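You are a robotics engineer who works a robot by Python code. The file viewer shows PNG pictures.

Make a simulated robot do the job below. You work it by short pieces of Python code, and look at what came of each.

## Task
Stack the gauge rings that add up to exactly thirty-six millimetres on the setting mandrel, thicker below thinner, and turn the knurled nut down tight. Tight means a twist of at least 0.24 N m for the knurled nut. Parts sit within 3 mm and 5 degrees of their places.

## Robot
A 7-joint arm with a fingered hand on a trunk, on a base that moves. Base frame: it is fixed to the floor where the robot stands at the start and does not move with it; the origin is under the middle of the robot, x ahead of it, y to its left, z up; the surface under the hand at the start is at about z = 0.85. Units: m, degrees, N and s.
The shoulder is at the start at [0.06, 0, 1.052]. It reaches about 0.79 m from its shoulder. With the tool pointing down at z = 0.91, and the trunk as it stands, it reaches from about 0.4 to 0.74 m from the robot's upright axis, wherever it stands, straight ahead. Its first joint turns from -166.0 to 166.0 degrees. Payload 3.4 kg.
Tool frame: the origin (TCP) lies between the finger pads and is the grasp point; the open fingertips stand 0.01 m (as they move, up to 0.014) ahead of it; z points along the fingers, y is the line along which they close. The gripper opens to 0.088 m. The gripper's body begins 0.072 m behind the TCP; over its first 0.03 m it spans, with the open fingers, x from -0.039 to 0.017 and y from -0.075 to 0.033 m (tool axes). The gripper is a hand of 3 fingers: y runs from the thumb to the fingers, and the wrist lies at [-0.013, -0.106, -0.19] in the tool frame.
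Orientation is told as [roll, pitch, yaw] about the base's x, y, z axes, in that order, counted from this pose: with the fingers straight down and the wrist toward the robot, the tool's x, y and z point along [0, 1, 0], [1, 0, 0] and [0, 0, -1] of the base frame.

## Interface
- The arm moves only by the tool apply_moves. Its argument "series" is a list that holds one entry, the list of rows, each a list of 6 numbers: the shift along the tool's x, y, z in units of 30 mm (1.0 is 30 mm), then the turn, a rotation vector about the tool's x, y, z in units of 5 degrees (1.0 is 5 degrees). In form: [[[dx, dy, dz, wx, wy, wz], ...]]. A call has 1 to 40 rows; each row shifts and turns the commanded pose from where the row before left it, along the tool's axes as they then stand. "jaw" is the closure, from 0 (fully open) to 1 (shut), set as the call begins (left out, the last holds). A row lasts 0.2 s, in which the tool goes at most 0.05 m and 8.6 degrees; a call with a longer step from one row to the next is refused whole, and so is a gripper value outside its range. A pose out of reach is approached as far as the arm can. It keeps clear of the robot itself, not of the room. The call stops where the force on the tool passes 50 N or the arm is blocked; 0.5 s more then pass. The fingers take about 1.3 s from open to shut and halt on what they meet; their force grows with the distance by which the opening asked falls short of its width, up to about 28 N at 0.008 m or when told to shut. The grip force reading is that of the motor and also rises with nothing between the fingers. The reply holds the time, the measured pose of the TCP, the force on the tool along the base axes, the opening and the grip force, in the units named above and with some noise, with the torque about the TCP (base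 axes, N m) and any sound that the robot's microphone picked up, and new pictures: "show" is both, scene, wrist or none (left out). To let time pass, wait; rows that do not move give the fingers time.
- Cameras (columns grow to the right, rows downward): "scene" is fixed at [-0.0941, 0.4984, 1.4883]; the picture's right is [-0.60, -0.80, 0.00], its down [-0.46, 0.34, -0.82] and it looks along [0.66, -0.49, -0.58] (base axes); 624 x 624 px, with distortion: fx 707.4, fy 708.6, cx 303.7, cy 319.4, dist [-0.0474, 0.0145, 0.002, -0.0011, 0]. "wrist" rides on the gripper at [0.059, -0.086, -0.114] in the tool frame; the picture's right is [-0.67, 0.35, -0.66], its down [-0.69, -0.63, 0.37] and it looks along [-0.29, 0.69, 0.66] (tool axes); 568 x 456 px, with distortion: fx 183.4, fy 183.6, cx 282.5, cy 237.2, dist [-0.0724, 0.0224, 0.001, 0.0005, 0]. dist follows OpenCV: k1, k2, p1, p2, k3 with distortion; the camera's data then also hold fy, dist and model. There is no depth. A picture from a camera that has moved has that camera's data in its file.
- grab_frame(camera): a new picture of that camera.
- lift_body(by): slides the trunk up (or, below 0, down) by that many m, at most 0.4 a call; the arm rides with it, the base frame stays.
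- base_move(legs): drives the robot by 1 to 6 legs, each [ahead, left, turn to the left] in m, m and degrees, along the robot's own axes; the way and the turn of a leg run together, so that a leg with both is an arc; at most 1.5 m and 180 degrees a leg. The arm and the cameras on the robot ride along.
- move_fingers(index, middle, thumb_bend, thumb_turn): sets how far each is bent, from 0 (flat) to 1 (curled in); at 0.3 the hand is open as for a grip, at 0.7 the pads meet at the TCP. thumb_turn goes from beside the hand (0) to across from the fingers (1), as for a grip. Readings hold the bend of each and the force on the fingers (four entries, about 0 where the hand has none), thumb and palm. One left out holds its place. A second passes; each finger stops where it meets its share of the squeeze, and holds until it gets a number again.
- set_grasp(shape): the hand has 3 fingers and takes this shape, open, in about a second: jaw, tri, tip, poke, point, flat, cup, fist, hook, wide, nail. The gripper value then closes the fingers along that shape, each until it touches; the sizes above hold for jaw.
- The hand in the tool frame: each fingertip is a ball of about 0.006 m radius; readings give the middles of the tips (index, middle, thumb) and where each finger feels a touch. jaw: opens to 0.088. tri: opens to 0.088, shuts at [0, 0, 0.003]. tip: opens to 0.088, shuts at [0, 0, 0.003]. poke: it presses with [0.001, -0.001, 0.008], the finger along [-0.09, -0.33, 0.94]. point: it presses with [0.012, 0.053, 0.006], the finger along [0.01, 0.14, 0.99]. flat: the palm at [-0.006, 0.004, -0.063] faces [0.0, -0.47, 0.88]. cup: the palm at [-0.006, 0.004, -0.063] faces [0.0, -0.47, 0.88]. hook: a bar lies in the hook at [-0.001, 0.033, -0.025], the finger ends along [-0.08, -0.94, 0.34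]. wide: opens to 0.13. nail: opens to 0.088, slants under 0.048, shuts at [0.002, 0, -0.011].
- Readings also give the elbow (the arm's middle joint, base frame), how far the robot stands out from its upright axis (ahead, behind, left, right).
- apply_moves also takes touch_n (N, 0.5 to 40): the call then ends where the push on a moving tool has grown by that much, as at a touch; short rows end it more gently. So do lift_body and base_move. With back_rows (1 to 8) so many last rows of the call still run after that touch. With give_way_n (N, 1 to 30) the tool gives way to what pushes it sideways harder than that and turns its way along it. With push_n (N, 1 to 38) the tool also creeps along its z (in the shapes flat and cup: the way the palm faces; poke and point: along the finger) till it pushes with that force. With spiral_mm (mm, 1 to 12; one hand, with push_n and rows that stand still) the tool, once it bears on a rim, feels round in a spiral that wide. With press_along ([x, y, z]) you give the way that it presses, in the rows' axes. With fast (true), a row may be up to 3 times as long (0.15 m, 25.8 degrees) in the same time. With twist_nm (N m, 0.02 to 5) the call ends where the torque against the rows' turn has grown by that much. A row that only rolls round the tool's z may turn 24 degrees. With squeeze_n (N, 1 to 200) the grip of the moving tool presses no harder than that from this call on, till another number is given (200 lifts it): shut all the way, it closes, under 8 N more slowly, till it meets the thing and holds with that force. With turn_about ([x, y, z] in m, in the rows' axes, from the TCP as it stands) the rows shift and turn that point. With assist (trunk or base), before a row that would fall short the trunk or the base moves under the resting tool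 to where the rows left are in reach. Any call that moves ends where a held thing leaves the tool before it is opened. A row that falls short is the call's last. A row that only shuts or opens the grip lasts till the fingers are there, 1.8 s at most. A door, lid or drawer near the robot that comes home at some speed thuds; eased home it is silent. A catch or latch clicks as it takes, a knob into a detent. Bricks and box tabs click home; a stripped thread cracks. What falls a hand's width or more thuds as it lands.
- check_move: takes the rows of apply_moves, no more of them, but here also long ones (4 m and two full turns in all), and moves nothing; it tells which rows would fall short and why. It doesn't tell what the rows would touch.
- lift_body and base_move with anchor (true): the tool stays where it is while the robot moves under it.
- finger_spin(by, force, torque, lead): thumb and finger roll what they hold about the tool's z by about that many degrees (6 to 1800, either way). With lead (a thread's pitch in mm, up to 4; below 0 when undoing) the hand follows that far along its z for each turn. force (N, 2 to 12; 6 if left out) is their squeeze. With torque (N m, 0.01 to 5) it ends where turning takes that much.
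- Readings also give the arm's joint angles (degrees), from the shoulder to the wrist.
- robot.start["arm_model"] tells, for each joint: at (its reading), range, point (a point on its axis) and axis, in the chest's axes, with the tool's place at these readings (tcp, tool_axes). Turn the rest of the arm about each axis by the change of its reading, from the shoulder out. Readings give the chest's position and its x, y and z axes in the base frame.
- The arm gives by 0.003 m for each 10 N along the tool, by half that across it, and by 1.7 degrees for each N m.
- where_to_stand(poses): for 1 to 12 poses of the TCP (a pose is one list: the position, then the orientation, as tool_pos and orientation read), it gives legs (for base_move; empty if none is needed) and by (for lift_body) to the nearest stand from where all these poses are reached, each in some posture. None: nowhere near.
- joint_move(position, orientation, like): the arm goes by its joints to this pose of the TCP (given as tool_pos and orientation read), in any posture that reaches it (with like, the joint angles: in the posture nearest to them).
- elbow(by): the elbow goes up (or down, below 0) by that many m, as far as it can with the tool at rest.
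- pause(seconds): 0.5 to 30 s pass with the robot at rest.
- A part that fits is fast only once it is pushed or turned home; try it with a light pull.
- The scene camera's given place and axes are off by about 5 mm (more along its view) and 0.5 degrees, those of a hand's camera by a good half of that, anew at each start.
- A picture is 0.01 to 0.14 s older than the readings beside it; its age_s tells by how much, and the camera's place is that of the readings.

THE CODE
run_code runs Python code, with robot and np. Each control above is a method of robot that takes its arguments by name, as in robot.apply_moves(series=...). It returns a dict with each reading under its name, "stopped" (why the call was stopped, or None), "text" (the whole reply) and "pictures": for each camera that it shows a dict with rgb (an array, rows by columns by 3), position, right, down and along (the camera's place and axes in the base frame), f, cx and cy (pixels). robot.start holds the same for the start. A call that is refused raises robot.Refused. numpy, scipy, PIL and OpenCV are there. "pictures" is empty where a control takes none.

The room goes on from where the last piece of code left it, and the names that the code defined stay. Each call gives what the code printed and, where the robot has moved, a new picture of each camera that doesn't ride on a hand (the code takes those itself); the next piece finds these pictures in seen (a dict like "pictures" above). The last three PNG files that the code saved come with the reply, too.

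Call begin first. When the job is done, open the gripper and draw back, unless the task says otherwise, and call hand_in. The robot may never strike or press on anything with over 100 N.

Request:
begin()

```text
The code runs in /workdir/runs/start0.
clock: 0.0
tool_pos: [0.4497, 0.1216, 1.1066]
orientation: [0.0, -0.1, 0.0]
wrist_force: [0.4, 1.2, -0.2]
moment: [-0.02, 0.0, 0.01]
width: 0.0874
grip_force: 0.1
shape: jaw
bend: [0.3, 0.3, 0.3, 0.97]
finger forces: [0.0, 0.1, 0.1, 0.1, 0.0, 0.0]
fingertips: [[0.005, 0.0493, 0.0022], [-0.0087, 0.0499, 0.0028], [-0.0006, -0.0495, 0.0017]]
joint angles: [-16.3, -9.3, 4.2, 108.8, -16.1, 46.5, 28.2]
elbow: [0.0496, 0.0003, 1.3158]
trunk travel left (down, up): [-0.525, 0.065]
robot x, y, heading: [-0.0005, 0.0022, 0.2]
stands out: [0.513, 0.245, 0.238, 0.236]
chest position: [-0.0008, 0.0011, 1.0519]
chest axes: [[1.0, 0.0, 0.0005], [0.0, 1.0, -0.0007], [-0.0005, 0.0007, 1.0]]
at 0 s; pictures: scene
```

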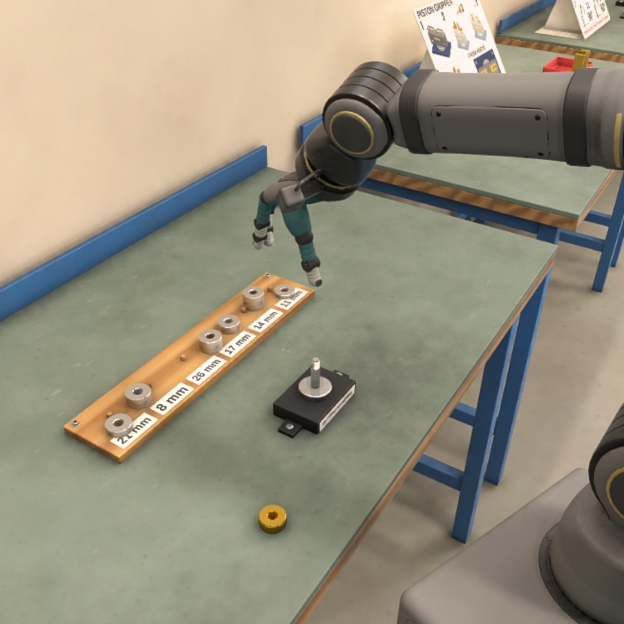

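```python
import cv2, json
from PIL import Image
print(robot.start.keys())
print(robot.start['arm_model'])
r=robot.grab_frame(camera='scene')
print(r.keys())
p=r['pictures']['scene']
print({k:v for k,v in p.items() if k!='rgb'})
im=Image.fromarray(p['rgb'])
im.crop((40,240,380,560)).resize((1360,1280),Image.LANCZOS).save('a.png')
r=robot.grab_frame(camera='wrist')
w=r['pictures']['wrist']
print({k:v for k,v in w.items() if k!='rgb'})
Image.fromarray(w['rgb']).resize((1136,912),Image.LANCZOS).save('b.png')
```

```text
dict_keys(['stopped', 'text', 'clock', 'tool_pos', 'orientation', 'wrist_force', 'moment', 'width', 'grip_force', 'shape', 'bend', 'finger forces', 'fingertips', 'joint angles', 'elbow', 'trunk travel left (down, up)', 'robot x, y, heading', 'stands out', 'chest position', 'chest axes', 'pictures', 'arm_model'])
{'at': [-16.3, -9.32, 4.24, 108.8, -16.09, 46.51, 28.24], 'range': [[-164.0, 164.0], [-84.0, 118.0], [-147.0, 147.0], [2.0, 147.0], [-164.0, 164.0], [-115.0, 115.0], [-172.0, 172.0]], 'point': [[0.0605, -0.0006, -0.1532], [0.0606, -0.0007, 0.0003], [0.0485, -0.0043, 0.0774], [0.0519, -0.0008, 0.2628], [0.1489, 0.0356, 0.2802], [0.3442, 0.1081, 0.2452], [0.3863, 0.1082, 0.1893]], 'axis': [[-0.0005, 0.0007, -1.0], [-0.2807, 0.9598, 0.0008], [-0.155, -0.0461, 0.9868], [-0.3499, 0.9367, -0.0111], [0.9245, 0.3434, -0.1652], [-0.378, 0.8812, -0.284], [0.6014, 0.0005, -0.7989]], 'slides': [False, False, False, False, False, False, False], 'tcp': [0.45, 0.121, 0.0554], 'tool_axes': [[0.0, 1.0, 0.0006], [1.0, 0.0, -0.0005], [-0.0005, 0.0006, -1.0]]}
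dict_keys(['stopped', 'text', 'taken', 'pictures'])
{'position': array([-0.0941,  0.4984,  1.4883]), 'right': array([-0.5963, -0.8027,  0.    ]), 'down': array([-0.4635,  0.3444, -0.8164]), 'along': array([ 0.6554, -0.4869, -0.5774]), 'f': 707.4, 'cx': 303.7, 'cy': 319.4, 'fy': 708.6, 'dist': array([-0.0474,  0.0145,  0.002 , -0.0011,  0.    ]), 'model': 'radial', 'age_s': 0.039}
{'position': array([0.3632, 0.1809, 1.2224]), 'right': array([ 0.3495, -0.6691,  0.6558]), 'down': array([-0.6281, -0.6867, -0.3659]), 'along': array([ 0.6952, -0.2841, -0.6602]), 'f': 183.4, 'cx': 282.5, 'cy': 237.2, 'fy': 183.6, 'dist': array([-0.0724,  0.0224,  0.001 ,  0.0005,  0.    ]), 'model': 'radial', 'age_s': 0.039}
at 0 s; pictures: a.png, b.png
```

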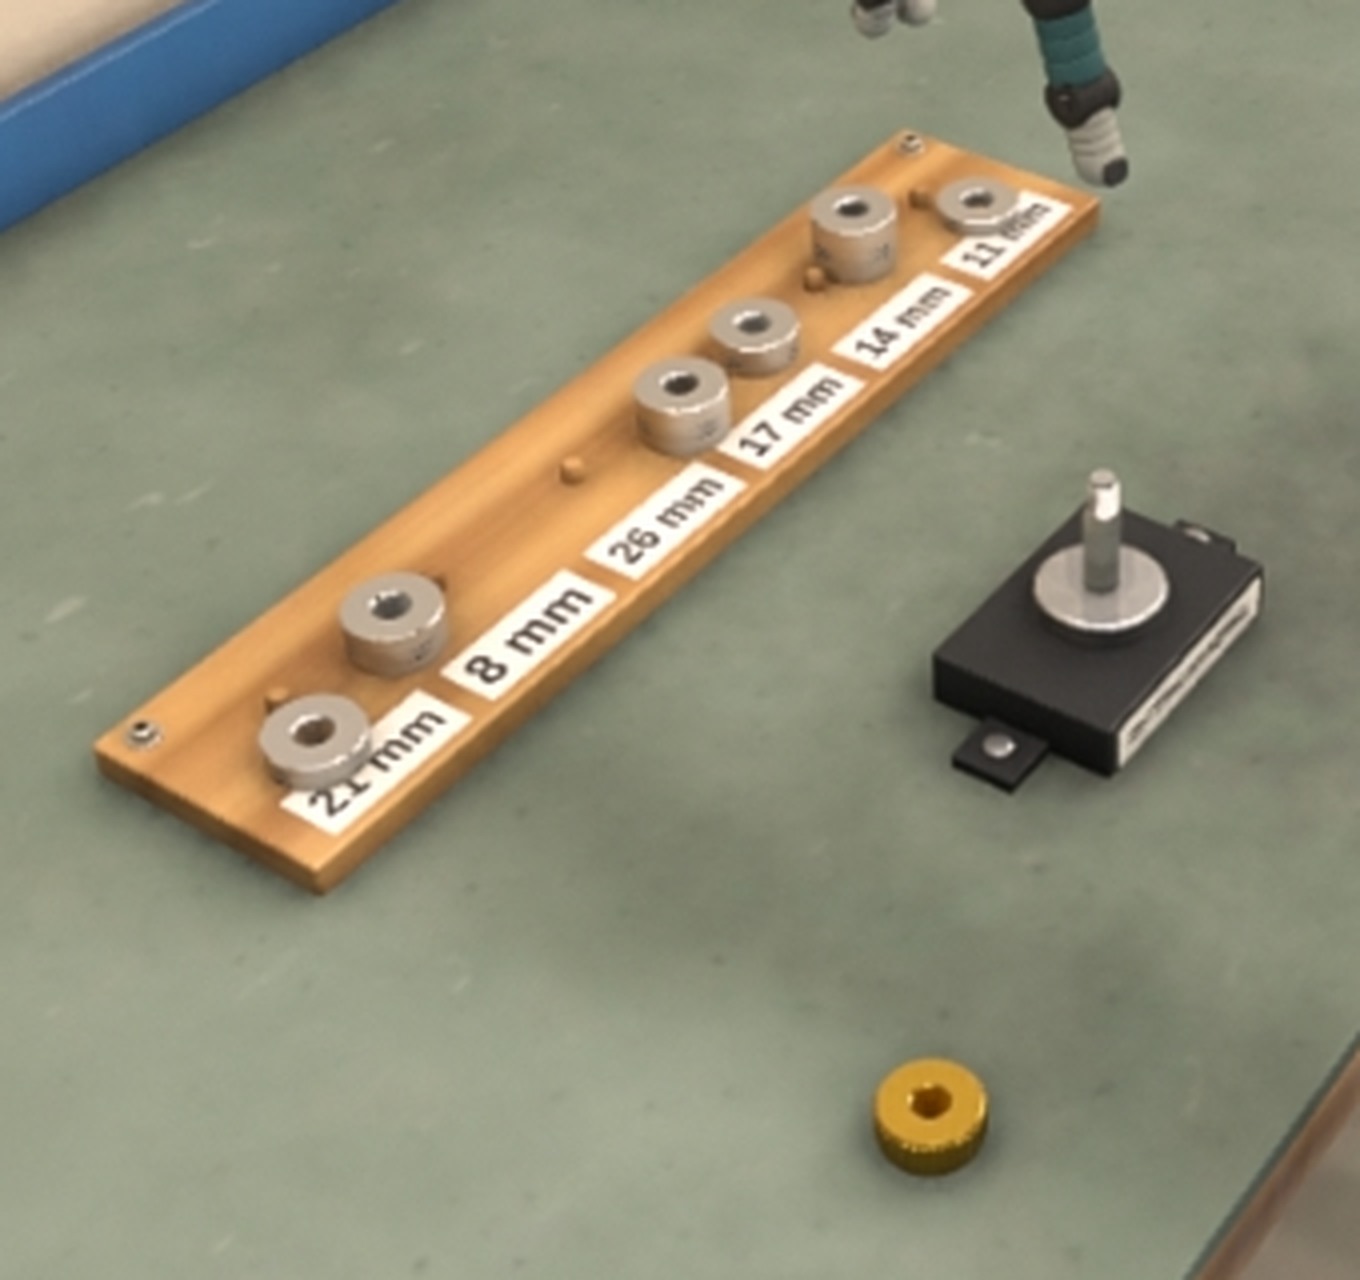

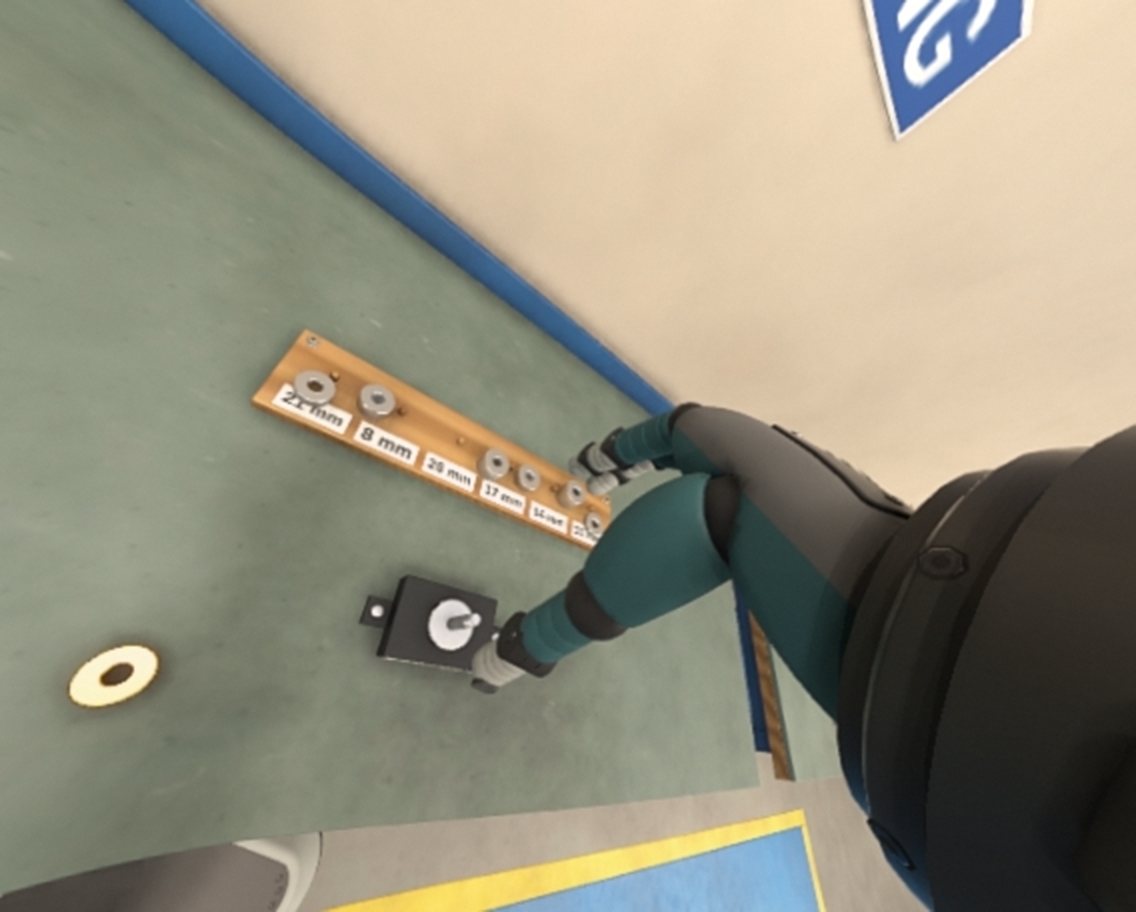

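```python
from scipy.spatial.transform import Rotation as Rot
R0=np.array([[0,1,0],[1,0,0],[0,0,-1.]]).T
def Rof(o): return Rot.from_euler('xyz',o,degrees=True).as_matrix()@R0
def Oof(R): return Rot.from_matrix(R@R0.T).as_euler('xyz',degrees=True)
def K(c): return np.array([[c['f'],0,c['cx']],[0,c['fy'],c['cy']],[0,0,1.]])
def CR(c):
    M=np.array([c['right'],c['down'],c['along']]).T
    u,s,vt=np.linalg.svd(M); return u@vt
def ray(c,uv):
    n=cv2.undistortPointsIter(np.array([[uv]],float),K(c),np.array(c['dist']),None,None,(3,100,1e-9))[0,0]
    d=CR(c)@np.array([n[0],n[1],1]); return np.array(c['position']),d/np.linalg.norm(d)
def onz(c,uv,z):
    o,d=ray(c,uv); return o+d*(z-o[2])/d[2]
def proj(c,P):
    P=np.atleast_2d(np.array(P,float)); Q=(P-c['position'])@CR(c)
    return cv2.projectPoints(Q,np.zeros(3),np.zeros(3),K(c),np.array(c['dist']))[0][:,0]
def tri(obs):
    A=np.zeros((3,3));b=np.zeros(3)
    for c,uv in obs:
        o,d=ray(c,uv);M=np.eye(3)-np.outer(d,d);A+=M;b+=M@o
    P=np.linalg.solve(A,b)
    return P,[np.round(proj(c,P)[0]-uv,1) for c,uv in obs]
S0=p;W0=w
sc=lambda x,y:(40+(x+.5)/4-.5,240+(y+.5)/4-.5)
wc=lambda x,y:((x+.5)/2-.5,(y+.5)/2-.5)
pts={'A':((314,732),(315,386)),'B':((391,605),(378,399)),'C':((680,384),(497,462)),'D':((753,323),(528,477)),'E':((852,208),(574,493)),'F':((978,200),(595,523)),'nut':((930,1100),(116,676)),'mtop':((1103,478),(474,620)),'bolt':((998,745),(376,610)),'scr':((142,730),(313,342))}
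for k,(a,b) in pts.items():
    print(k,tri([(S0,sc(*a)),(W0,wc(*b))]))
```

```text
A (array([0.56406698, 0.30083619, 0.87563305]), [array([-1.7, -1.2]), array([-0.4,  1.3])])
B (array([0.59825032, 0.25708602, 0.88139492]), [array([-1.6, -1.2]), array([-0.3,  1.2])])
C (array([0.64927616, 0.11943865, 0.87995611]), [array([-2.1, -1.2]), array([-0.3,  1.4])])
D (array([0.67241262, 0.07465598, 0.87453296]), [array([-2., -1.]), array([-0.2,  1.3])])
E (array([0.70319324, 0.00936112, 0.88407121]), [array([-1.8, -0.7]), array([-0. ,  1.1])])
F (array([ 0.73719972, -0.07324477,  0.83734999]), [array([-2.2, -0.2]), array([0.3, 1.1])])
nut (array([0.33803939, 0.2204304 , 0.8619407 ]), [array([0.3, 0. ]), array([-0. , -0.2])])
mtop (array([0.47452545, 0.05782631, 0.91654186]), [array([-0.4,  0.1]), array([0.2, 0.3])])
bolt (array([0.45051795, 0.11891625, 0.85164815]), [array([-1.1,  0. ]), array([0.2, 0.8])])
scr (array([0.60427736, 0.34179668, 0.86850495]), [array([-1.1, -1. ]), array([-0.3,  0.9])])
at 0 s; pictures: none, as the robot has not moved
```

```python
import time
ST={'r':robot.start}
def upd(r):
    if 'tool_pos' in r: ST['r']=r
    return r
def pose():
    r=ST['r']; return np.array(r['tool_pos']),Rof(r['orientation'])
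def brief(r):
    print('t',r['clock'],'pos',r['tool_pos'],'ori',r['orientation'],'F',r['wrist_force'],'M',r['moment'],'w',r['width'],'g',r['grip_force'],'stop',r['stopped'])
def rows_to(P,R,step=0.025,astep=5,start=None):
    p0,Ra=start if start is not None else pose()
    dv=Rot.from_matrix(Ra.T@R).as_rotvec()
    n=int(max(1,np.ceil(np.linalg.norm(P-p0)/step),np.ceil(np.degrees(np.linalg.norm(dv))/astep)))
    rows=[];Rc=Ra
    for i in range(n):
        d=Rc.T@((P-p0)/n)
        rows.append(list(d/0.03)+list(np.degrees(dv/n)/5))
        Rc=Rc@Rot.from_rotvec(dv/n).as_matrix()
    return [[float(x) for x in r] for r in rows]
def go(P,o=None,step=0.025,astep=5,quiet=False,**kw):
    P=np.array(P,float); R=pose()[1] if o is None else Rof(o)
    rows=rows_to(P,R,step,astep)
    while rows:
        r=upd(robot.apply_moves(series=[rows[:40]],**kw)); rows=rows[40:]
        if r['stopped']: break
    if not quiet: brief(r)
    return r
def grab(cam,n=1):
    ims=[]
    for i in range(n):
        c=robot.grab_frame(camera=cam)['pictures'][cam]; ims.append(c['rgb'].astype(float))
    c=dict(c); c['rgb']=np.clip(np.mean(ims,0)+.5,0,255).astype(np.uint8); c['fl']=np.mean(ims,0)
    c['tp'],c['tR']=pose()
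    return c
def save(c,name,box=None,s=2):
    im=Image.fromarray(c['rgb'])
    if box: im=im.crop(box)
    im.resize((int(im.width*s),int(im.height*s)),Image.LANCZOS).save(name)
S1=grab('scene',6)
r=go([0.58,0.27,0.96],[0,0,0])
print(r['text'])
W1=grab('wrist',4); save(W1,'b.png')
save(S1,'a.png',(80,260,320,460),5)
```

```text
t 3.2 pos [0.5817, 0.2704, 0.9611] ori [-0.1, -0.1, 0.0] F [0.5, -0.2, 0.3] M [-0.03, 0.03, 0.02] w 0.0875 g 0.1 stop None
clock: 3.2
tool_pos: [0.5817, 0.2704, 0.9611]
orientation: [-0.1, -0.1, 0.0]
wrist_force: [0.5, -0.2, 0.3]
moment: [-0.03, 0.03, 0.02]
width: 0.0875
grip_force: 0.1
shape: jaw
bend: [0.3, 0.3, 0.3, 0.97]
finger forces: [0.0, 0.1, 0.1, 0.1, 0.0, 0.0]
fingertips: [[0.005, 0.0493, 0.0022], [-0.0087, 0.0499, 0.0028], [-0.0006, -0.0495, 0.0017]]
joint angles: [-27.6, 38.1, 6.3, 73.9, -35.5, 40.6, 53.2]
elbow: [0.2238, 0.0924, 1.2341]
joints allow a turn about the tool's z of: [50.0, -90.0]
trunk travel left (down, up): [-0.525, 0.065]
robot x, y, heading: [-0.0005, 0.0022, 0.2]
stands out: [0.645, 0.245, 0.348, 0.236]
chest position: [-0.0003, 0.0014, 1.0519]
chest axes: [[1.0, 0.0, 0.0001], [0.0, 1.0, -0.001], [-0.0001, 0.001, 1.0]]
at 3 s; pictures: scene, b.png, a.png
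```

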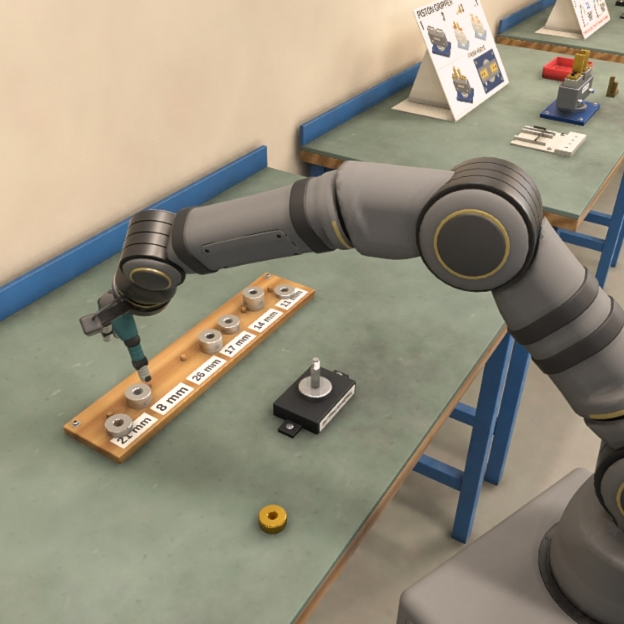

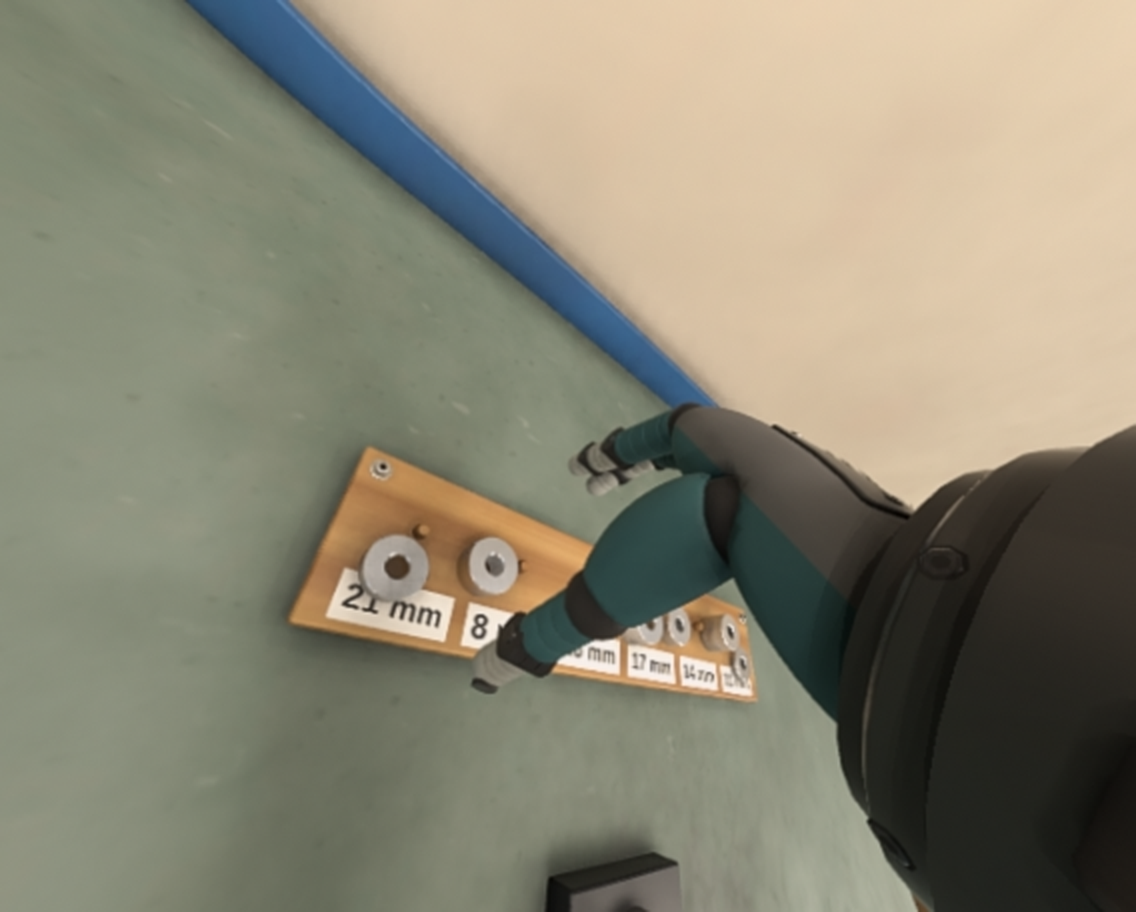

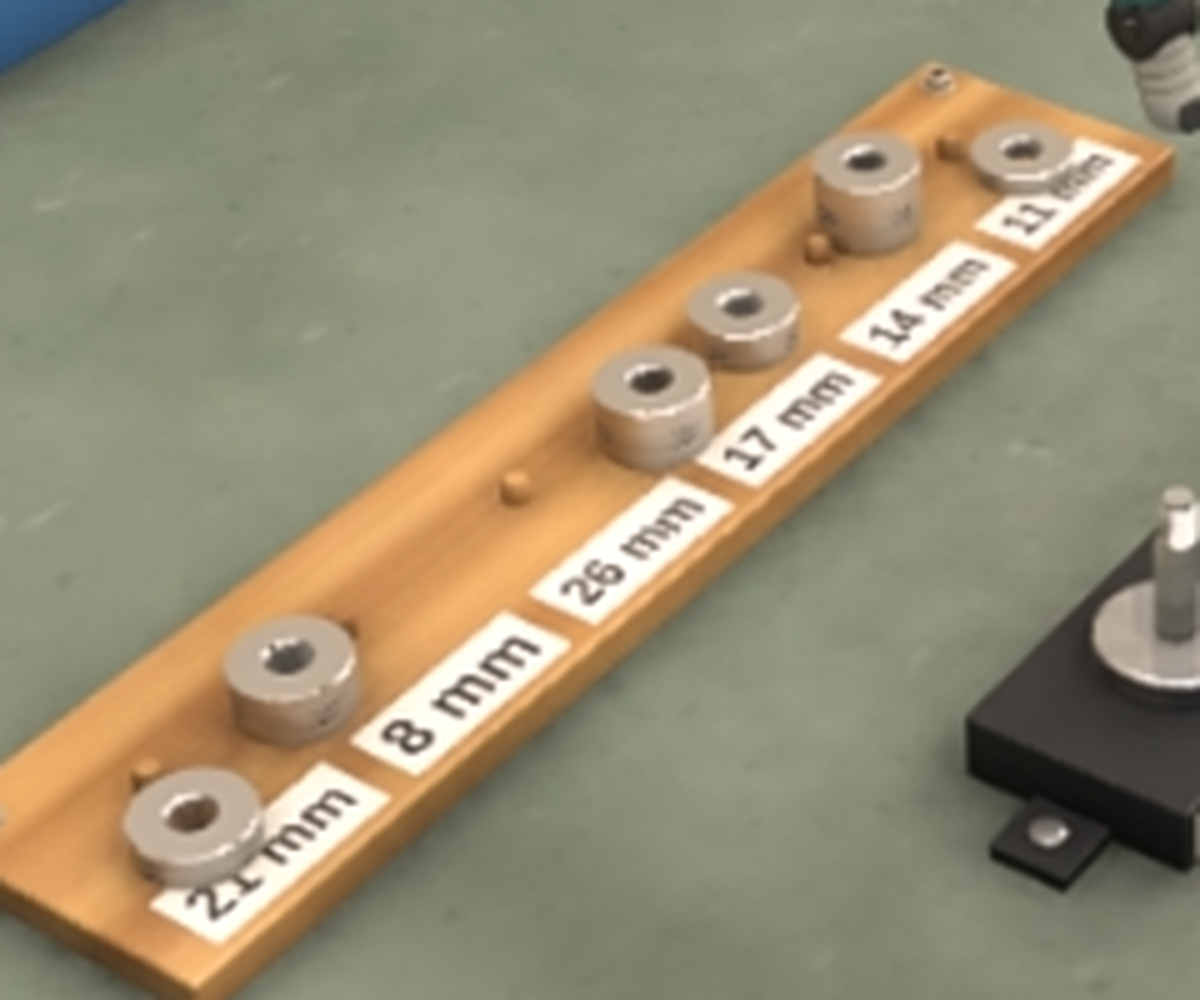

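```python
V=[W0,W1]
W0['tp'],W0['tR']=np.array(robot.start['tool_pos']),Rof(robot.start['orientation'])
def view(P,o,n=3):
    r=go(P,o); robot.pause(seconds=0.5); upd(robot.pause(seconds=0.5))
    c=grab('wrist',n); V.append(c); return c
for P,o in [([0.55,0.30,0.925],[0,0,20]),([0.60,0.22,0.925],[0,0,0]),([0.63,0.12,0.93],[0,0,10]),([0.66,0.02,0.93],[0,0,0]),([0.69,-0.06,0.93],[0,0,-5])]:
    view(P,o)
def mosaic(cs,name,box=(100,130,420,400),s=2,nc=3):
    ims=[np.array(Image.fromarray(c['rgb']).crop(box).resize((int((box[2]-box[0])*s),int((box[3]-box[1])*s)),Image.LANCZOS)) for c in cs]
    while len(ims)%nc: ims.append(np.zeros_like(ims[0]))
    Image.fromarray(np.vstack([np.hstack(ims[i:i+nc]) for i in range(0,len(ims),nc)])).save(name)
mosaic(V[2:],'a.png')
```

```text
t 4.7 pos [0.5469, 0.3018, 0.924] ori [0.1, -0.2, 20.2] F [0.3, -0.3, 0.0] M [-0.01, 0.02, 0.02] w 0.0875 g 0.0 stop None
t 7.2 pos [0.5988, 0.2167, 0.9236] ori [-0.1, 0.1, -0.1] F [0.2, 1.0, 0.1] M [0.01, -0.01, -0.02] w 0.0875 g 0.1 stop None
t 10.5 pos [0.6325, 0.1222, 0.9296] ori [-0.1, 0.1, 9.9] F [-0.1, 0.2, -0.1] M [0.0, 0.02, 0.03] w 0.0875 g 0.1 stop None
t 13.0 pos [0.6596, 0.019, 0.9323] ori [0.1, 0.4, -0.1] F [-0.1, 0.0, 0.0] M [-0.04, -0.03, 0.0] w 0.0875 g 0.2 stop None
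t 15.4 pos [0.6884, -0.0595, 0.9296] ori [0.0, 0.1, -4.8] F [-0.4, 0.1, 1.1] M [0.02, 0.05, -0.02] w 0.0875 g 0.0 stop None
at 16 s; pictures: scene, a.png
```

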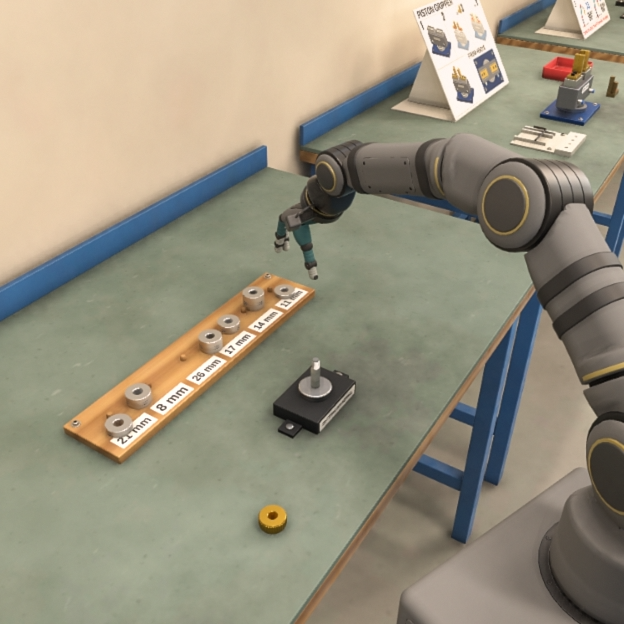

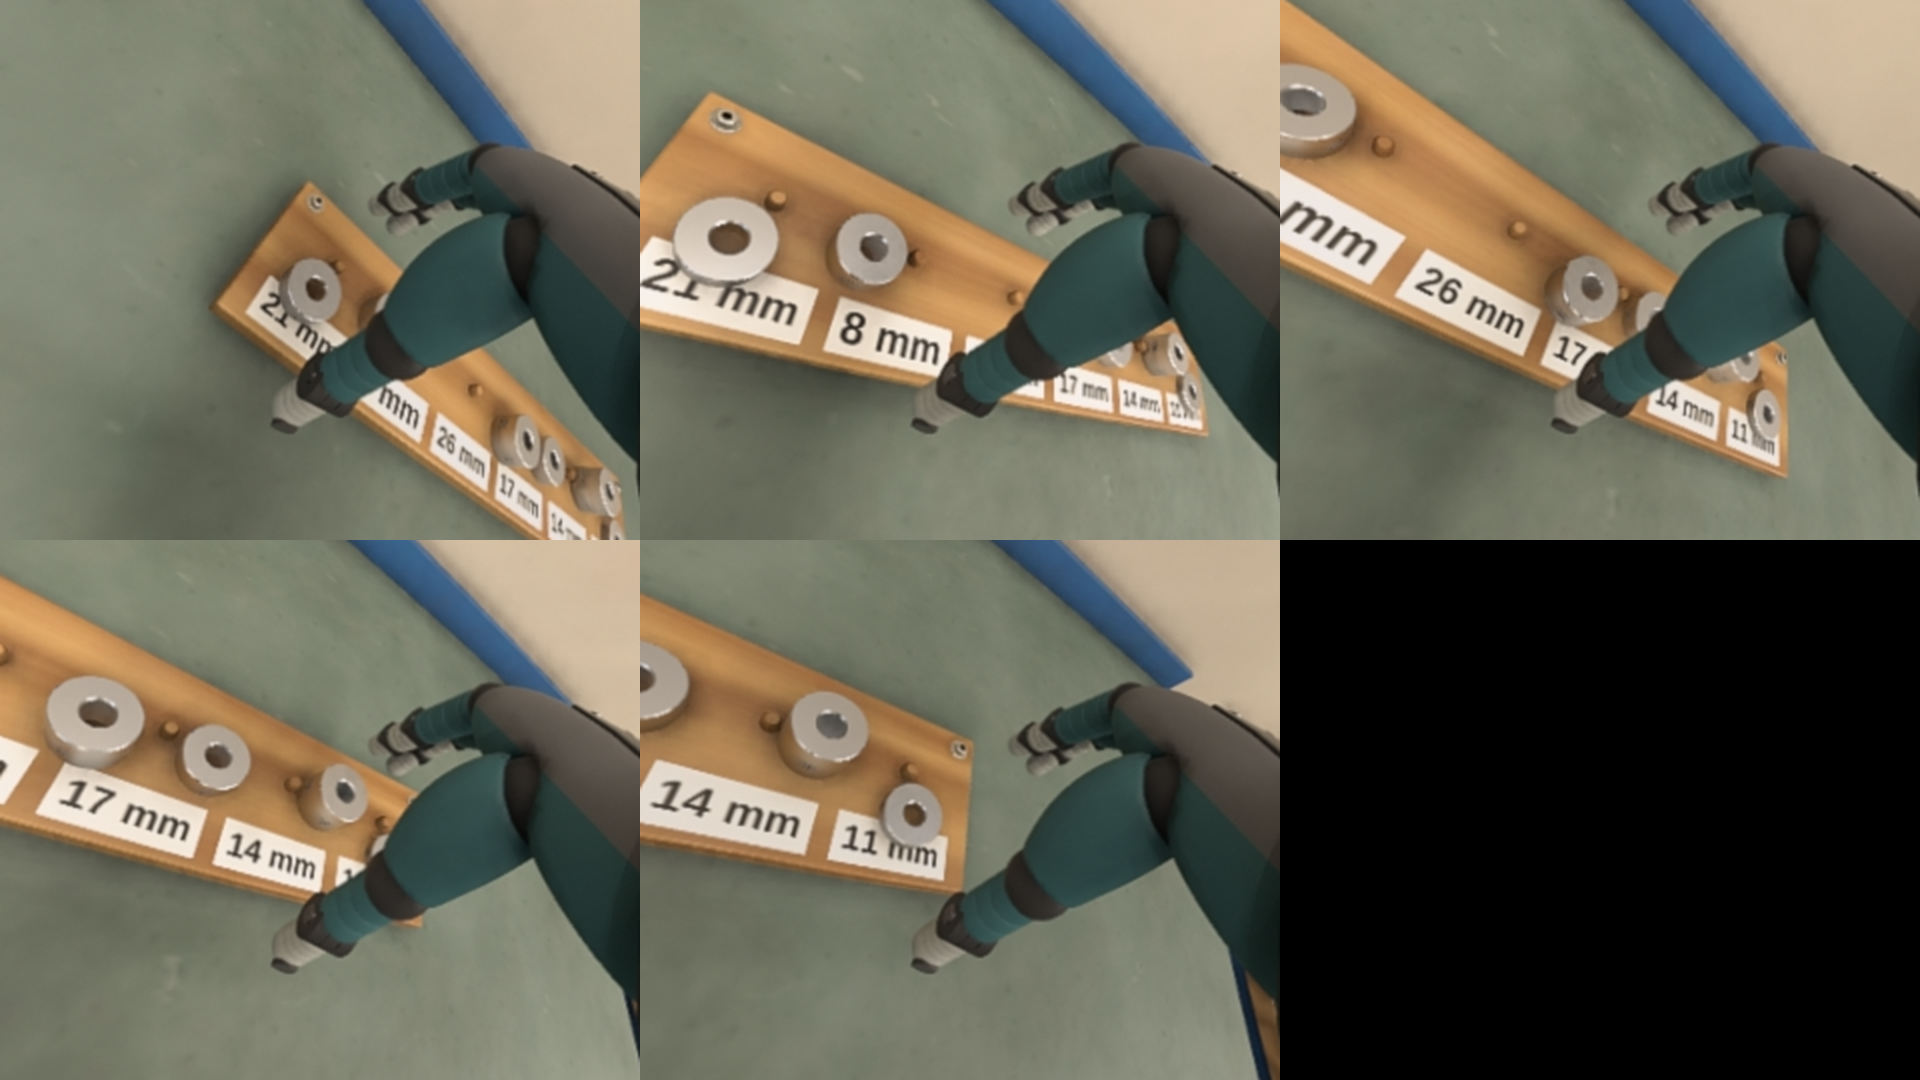

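```python
for i in range(4): brief(upd(robot.pause(seconds=0.5)))
n0=len(V)
view([0.64,0.0,0.96],[0,0,-40])
view([0.52,0.02,0.96],[0,0,-40])
view([0.50,0.02,0.955],[0,0,0])
view([0.46,0.06,0.955],[0,0,35])
view([0.42,0.17,0.94],[0,0,30])
view([0.55,0.22,0.94],[0,0,45])
mosaic(V[n0:],'a.png',box=(40,130,400,456),s=1.8)
```

```text
t 16.9 pos [0.6885, -0.0598, 0.9297] ori [-0.1, 0.1, -4.8] F [-0.1, 0.1, -0.3] M [0.0, 0.01, -0.02] w 0.0875 g 0.0 stop None
t 17.4 pos [0.6885, -0.0598, 0.9297] ori [-0.1, 0.1, -4.8] F [-0.1, -1.0, 0.5] M [-0.02, 0.04, 0.01] w 0.0875 g 0.0 stop None
t 17.9 pos [0.6885, -0.0598, 0.9297] ori [-0.1, 0.1, -4.8] F [0.1, -0.3, -0.4] M [-0.01, -0.01, 0.02] w 0.0875 g 0.1 stop None
t 18.4 pos [0.6885, -0.0598, 0.9297] ori [-0.1, 0.1, -4.8] F [-1.0, 0.2, -0.4] M [-0.01, -0.03, 0.02] w 0.0875 g 0.1 stop None
t 20.5 pos [0.6389, -0.0005, 0.9595] ori [0.4, -0.3, -40.1] F [-0.6, -0.4, 0.0] M [-0.01, -0.01, 0.01] w 0.0875 g 0.1 stop None
t 22.9 pos [0.5213, 0.0195, 0.9615] ori [0.1, -0.2, -39.9] F [0.8, -0.1, -0.3] M [0.02, 0.0, 0.0] w 0.0875 g 0.1 stop None
t 26.4 pos [0.4984, 0.0198, 0.955] ori [0.0, -0.2, 0.0] F [0.5, 0.5, 0.4] M [0.03, 0.02, 0.02] w 0.0875 g 0.0 stop None
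t 29.4 pos [0.4597, 0.0612, 0.9548] ori [0.1, -0.1, 34.9] F [0.0, 0.4, 0.0] M [0.01, 0.02, 0.0] w 0.0875 g 0.1 stop None
t 32.7 pos [0.4225, 0.1677, 0.9414] ori [0.1, -0.3, 30.0] F [0.1, -0.8, -0.6] M [0.0, -0.01, -0.01] w 0.0875 g 0.2 stop None
t 35.8 pos [0.5498, 0.2203, 0.9368] ori [0.2, 0.0, 45.0] F [-0.1, -0.6, -0.4] M [0.01, -0.01, -0.01] w 0.0875 g 0.0 stop None
at 37 s; pictures: scene, a.png
```

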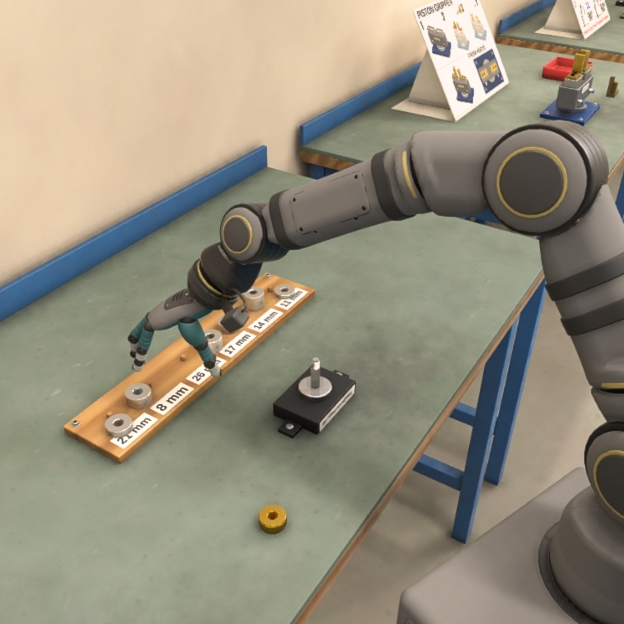

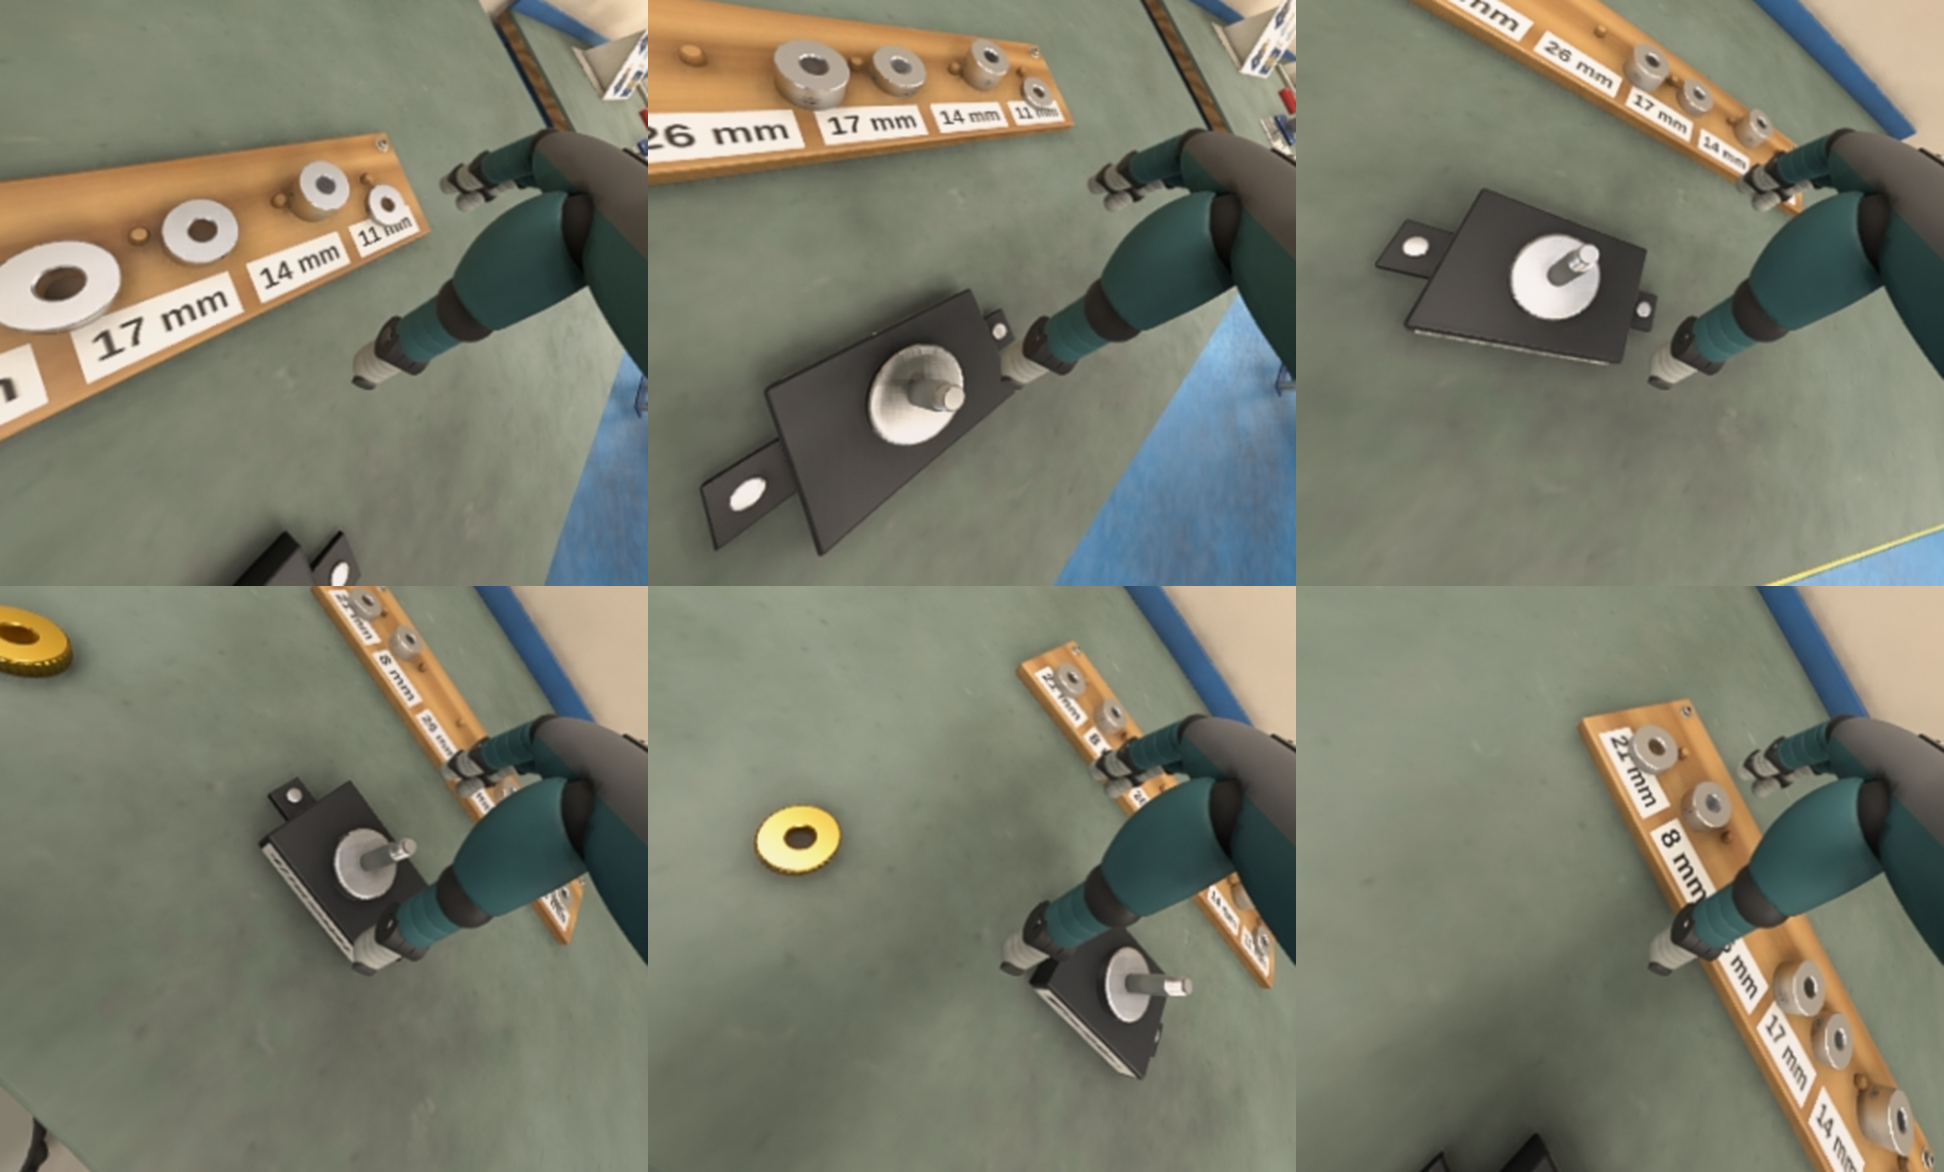

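```python
from scipy.optimize import least_squares
m1=lambda x,y:(100+(x%640+.5)/2-.5,130+(y%540+.5)/2-.5)
m2=lambda x,y:(40+(x%648+.5)/1.8-.5,130+(y%586+.5)/1.8-.5)
OB=[]
for k,(a,b) in pts.items():
    OB.append(('S',k,sc(*a))); OB.append((0,k,wc(*b)))
OB.append(('S','scr2',sc(911,143)))
for k,b in {'A':(396,566),'B':(494,564),'scr':(381,467),'D':(681,626),'E':(729,632)}.items(): OB.append((1,k,wc(*b)))
D1={2:dict(A=(316,288),C=(528,440),D=(554,461),E=(611,492),scr=(316,202)),
3:dict(A=(729,238),B=(873,246),E=(1179,352),F=(1191,392),scr=(725,117)),
4:dict(B=(1304,101),C=(1593,286),F=(1767,413)),
5:dict(C=(98,712),D=(217,756),E=(344,792)),
6:dict(E=(831,724),F=(914,813),scr2=(960,747))}
D2={7:dict(C=(59,284),D=(202,229),E=(325,185),F=(387,204),scr2=(383,144)),
8:dict(C=(814,65),D=(902,66),E=(989,56),F=(1039,91),mtop=(952,398),bolt=(747,493),bolt2=(999,330)),
9:dict(C=(1653,62),D=(1698,94),E=(1761,124),mtop=(1589,252),bolt=(1415,246),bolt2=(1644,310)),
10:dict(mtop=(409,846),bolt=(294,795),A=(368,600),B=(408,639),nut=(17,633)),
11:dict(nut=(800,837),mtop=(1186,987),A=(1072,678),B=(1114,713)),
12:dict(A=(1656,746),B=(1712,803),C=(1810,988),D=(1839,1040),E=(1903,1119),scr=(1687,711))}
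for D,m in((D1,m1),(D2,m2)):
    for i,d in D.items():
        for k,b in d.items(): OB.append((i,k,m(*b)))
names=sorted({o[1] for o in OB})
def corr(c,x):
    R=CR(c); d=dict(c); d['position']=np.array(c['position'])+R@x[:3]
    R=R@Rot.from_rotvec(x[3:6]).as_matrix(); d['right'],d['down'],d['along']=R.T; return d
cam=lambda i:S1 if i=='S' else V[i]
P0=np.array([tri([(cam(i),uv) for i,k,uv in OB if k==n])[0] for n in names])
def res(x,pr=True):
    cs={i:corr(cam(i),x[6:12] if i=='S' else x[:6]) for i in {o[0] for o in OB}}
    P=x[12:].reshape(-1,3)
    e=[proj(cs[i],P[names.index(k)])[0]-uv for i,k,uv in OB]
    e=np.ravel(e)/0.4
    return np.r_[e,x[:3]/0.003,x[3:6]/0.006,x[6:9]/0.006,x[9:12]/0.01]
s=least_squares(res,np.r_[np.zeros(12),P0.ravel()],loss='soft_l1',x_scale=0.001)
XW,XS=s.x[:6],s.x[6:12]
print(np.round(XW,4),np.round(XS,4)); e=s.fun[:-12]*.4; print('rms',e.std(),abs(e).max())
cov=np.linalg.inv(s.jac.T@s.jac); sd=np.sqrt(np.diag(cov)); print(np.round(sd[:12],4))
PT=dict(zip(names,s.x[12:].reshape(-1,3)))
for i,k in enumerate(names): print(k,np.round(PT[k],4),np.round(sd[12+3*i:15+3*i],4))
```

```text
[-0.0001 -0.      0.002   0.0025 -0.0018  0.0001] [ 0.0011 -0.0022 -0.0047  0.004  -0.0065 -0.0118]
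rms 0.5924700718242221 2.3630415970752665
[0.002  0.0012 0.0021 0.0013 0.0014 0.0013 0.0029 0.0035 0.0025 0.0028
 0.0028 0.0029]
A [0.566  0.3028 0.8766] [0.0007 0.0005 0.0032]
B [0.6019 0.2591 0.8798] [0.0004 0.0004 0.0031]
C [0.6462 0.1229 0.8874] [0.0006 0.0004 0.0031]
D [0.6724 0.0776 0.8799] [0.0005 0.0004 0.0032]
E [0.7019 0.0147 0.8921] [0.0005 0.0005 0.0032]
F [ 0.7014 -0.0444  0.8745] [0.0007 0.0007 0.0033]
bolt [0.4505 0.1213 0.8598] [0.0003 0.0004 0.0031]
bolt2 [0.496  0.0045 0.857 ] [0.0006 0.0008 0.0036]
mtop [0.4728 0.0641 0.9276] [0.0004 0.0003 0.0031]
nut [0.3404 0.2206 0.866 ] [0.0004 0.0005 0.0031]
scr [0.6073 0.3449 0.868 ] [0.0012 0.0005 0.0034]
scr2 [ 0.7594 -0.0499  0.8712] [0.0016 0.0013 0.0038]
at 37 s; pictures: none, as the robot has not moved
```

```python
def circ(P,r,n=60):
    a=np.linspace(0,2*np.pi,n); return np.array(P)+r*np.c_[np.cos(a),np.sin(a),0*a]
def tile(c,P,circs,half=0.03,size=320,marks=[]):
    uv=proj(c,P)[0]; d=np.dot(np.array(P)-c['position'],c['along']); h=half*c['f']/d
    s=size/(2*h); M=np.array([[s,0,size/2-s*uv[0]],[0,s,size/2-s*uv[1]]])
    im=cv2.warpAffine(c['rgb'],M,(size,size),flags=cv2.INTER_CUBIC)
    for Q,r,col in circs:
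        q=proj(c,circ(Q,r,36))@M[:,:2].T+M[:,2]
        for a in q: cv2.circle(im,(int(a[0]*16),int(a[1]*16)),14,col,-1,cv2.LINE_AA,4)
    for Q,col in marks:
        a=(proj(c,Q)@M[:,:2].T+M[:,2])[0]; cv2.drawMarker(im,(int(round(a[0])),int(round(a[1]))),col,cv2.MARKER_CROSS,12,1)
    return im
def grid(ims,name,nc=6):
    ims=list(ims)
    while len(ims)%nc: ims.append(np.zeros_like(ims[0]))
    Image.fromarray(np.vstack([np.hstack(ims[i:i+nc]) for i in range(0,len(ims),nc)])).save(name)
cc=lambda i:corr(cam(i),XS if i=='S' else XW)
sel={'A':['S',1,2,3,11,12],'B':['S',1,3,4,11,12],'D':['S',5,7,8,9,12],'F':['S',4,6,7,8,3]}
ims=[]
for k,l in sel.items():
    for i in l:
        P=PT[k]; ims.append(tile(cc(i),P,[(P,0.017,(255,0,0)),(P,0.006,(255,0,0)),([P[0],P[1],0.865],0.017,(0,0,255))]))
grid(ims,'a.png')
```

```text
at 37 s; pictures: a.png
```

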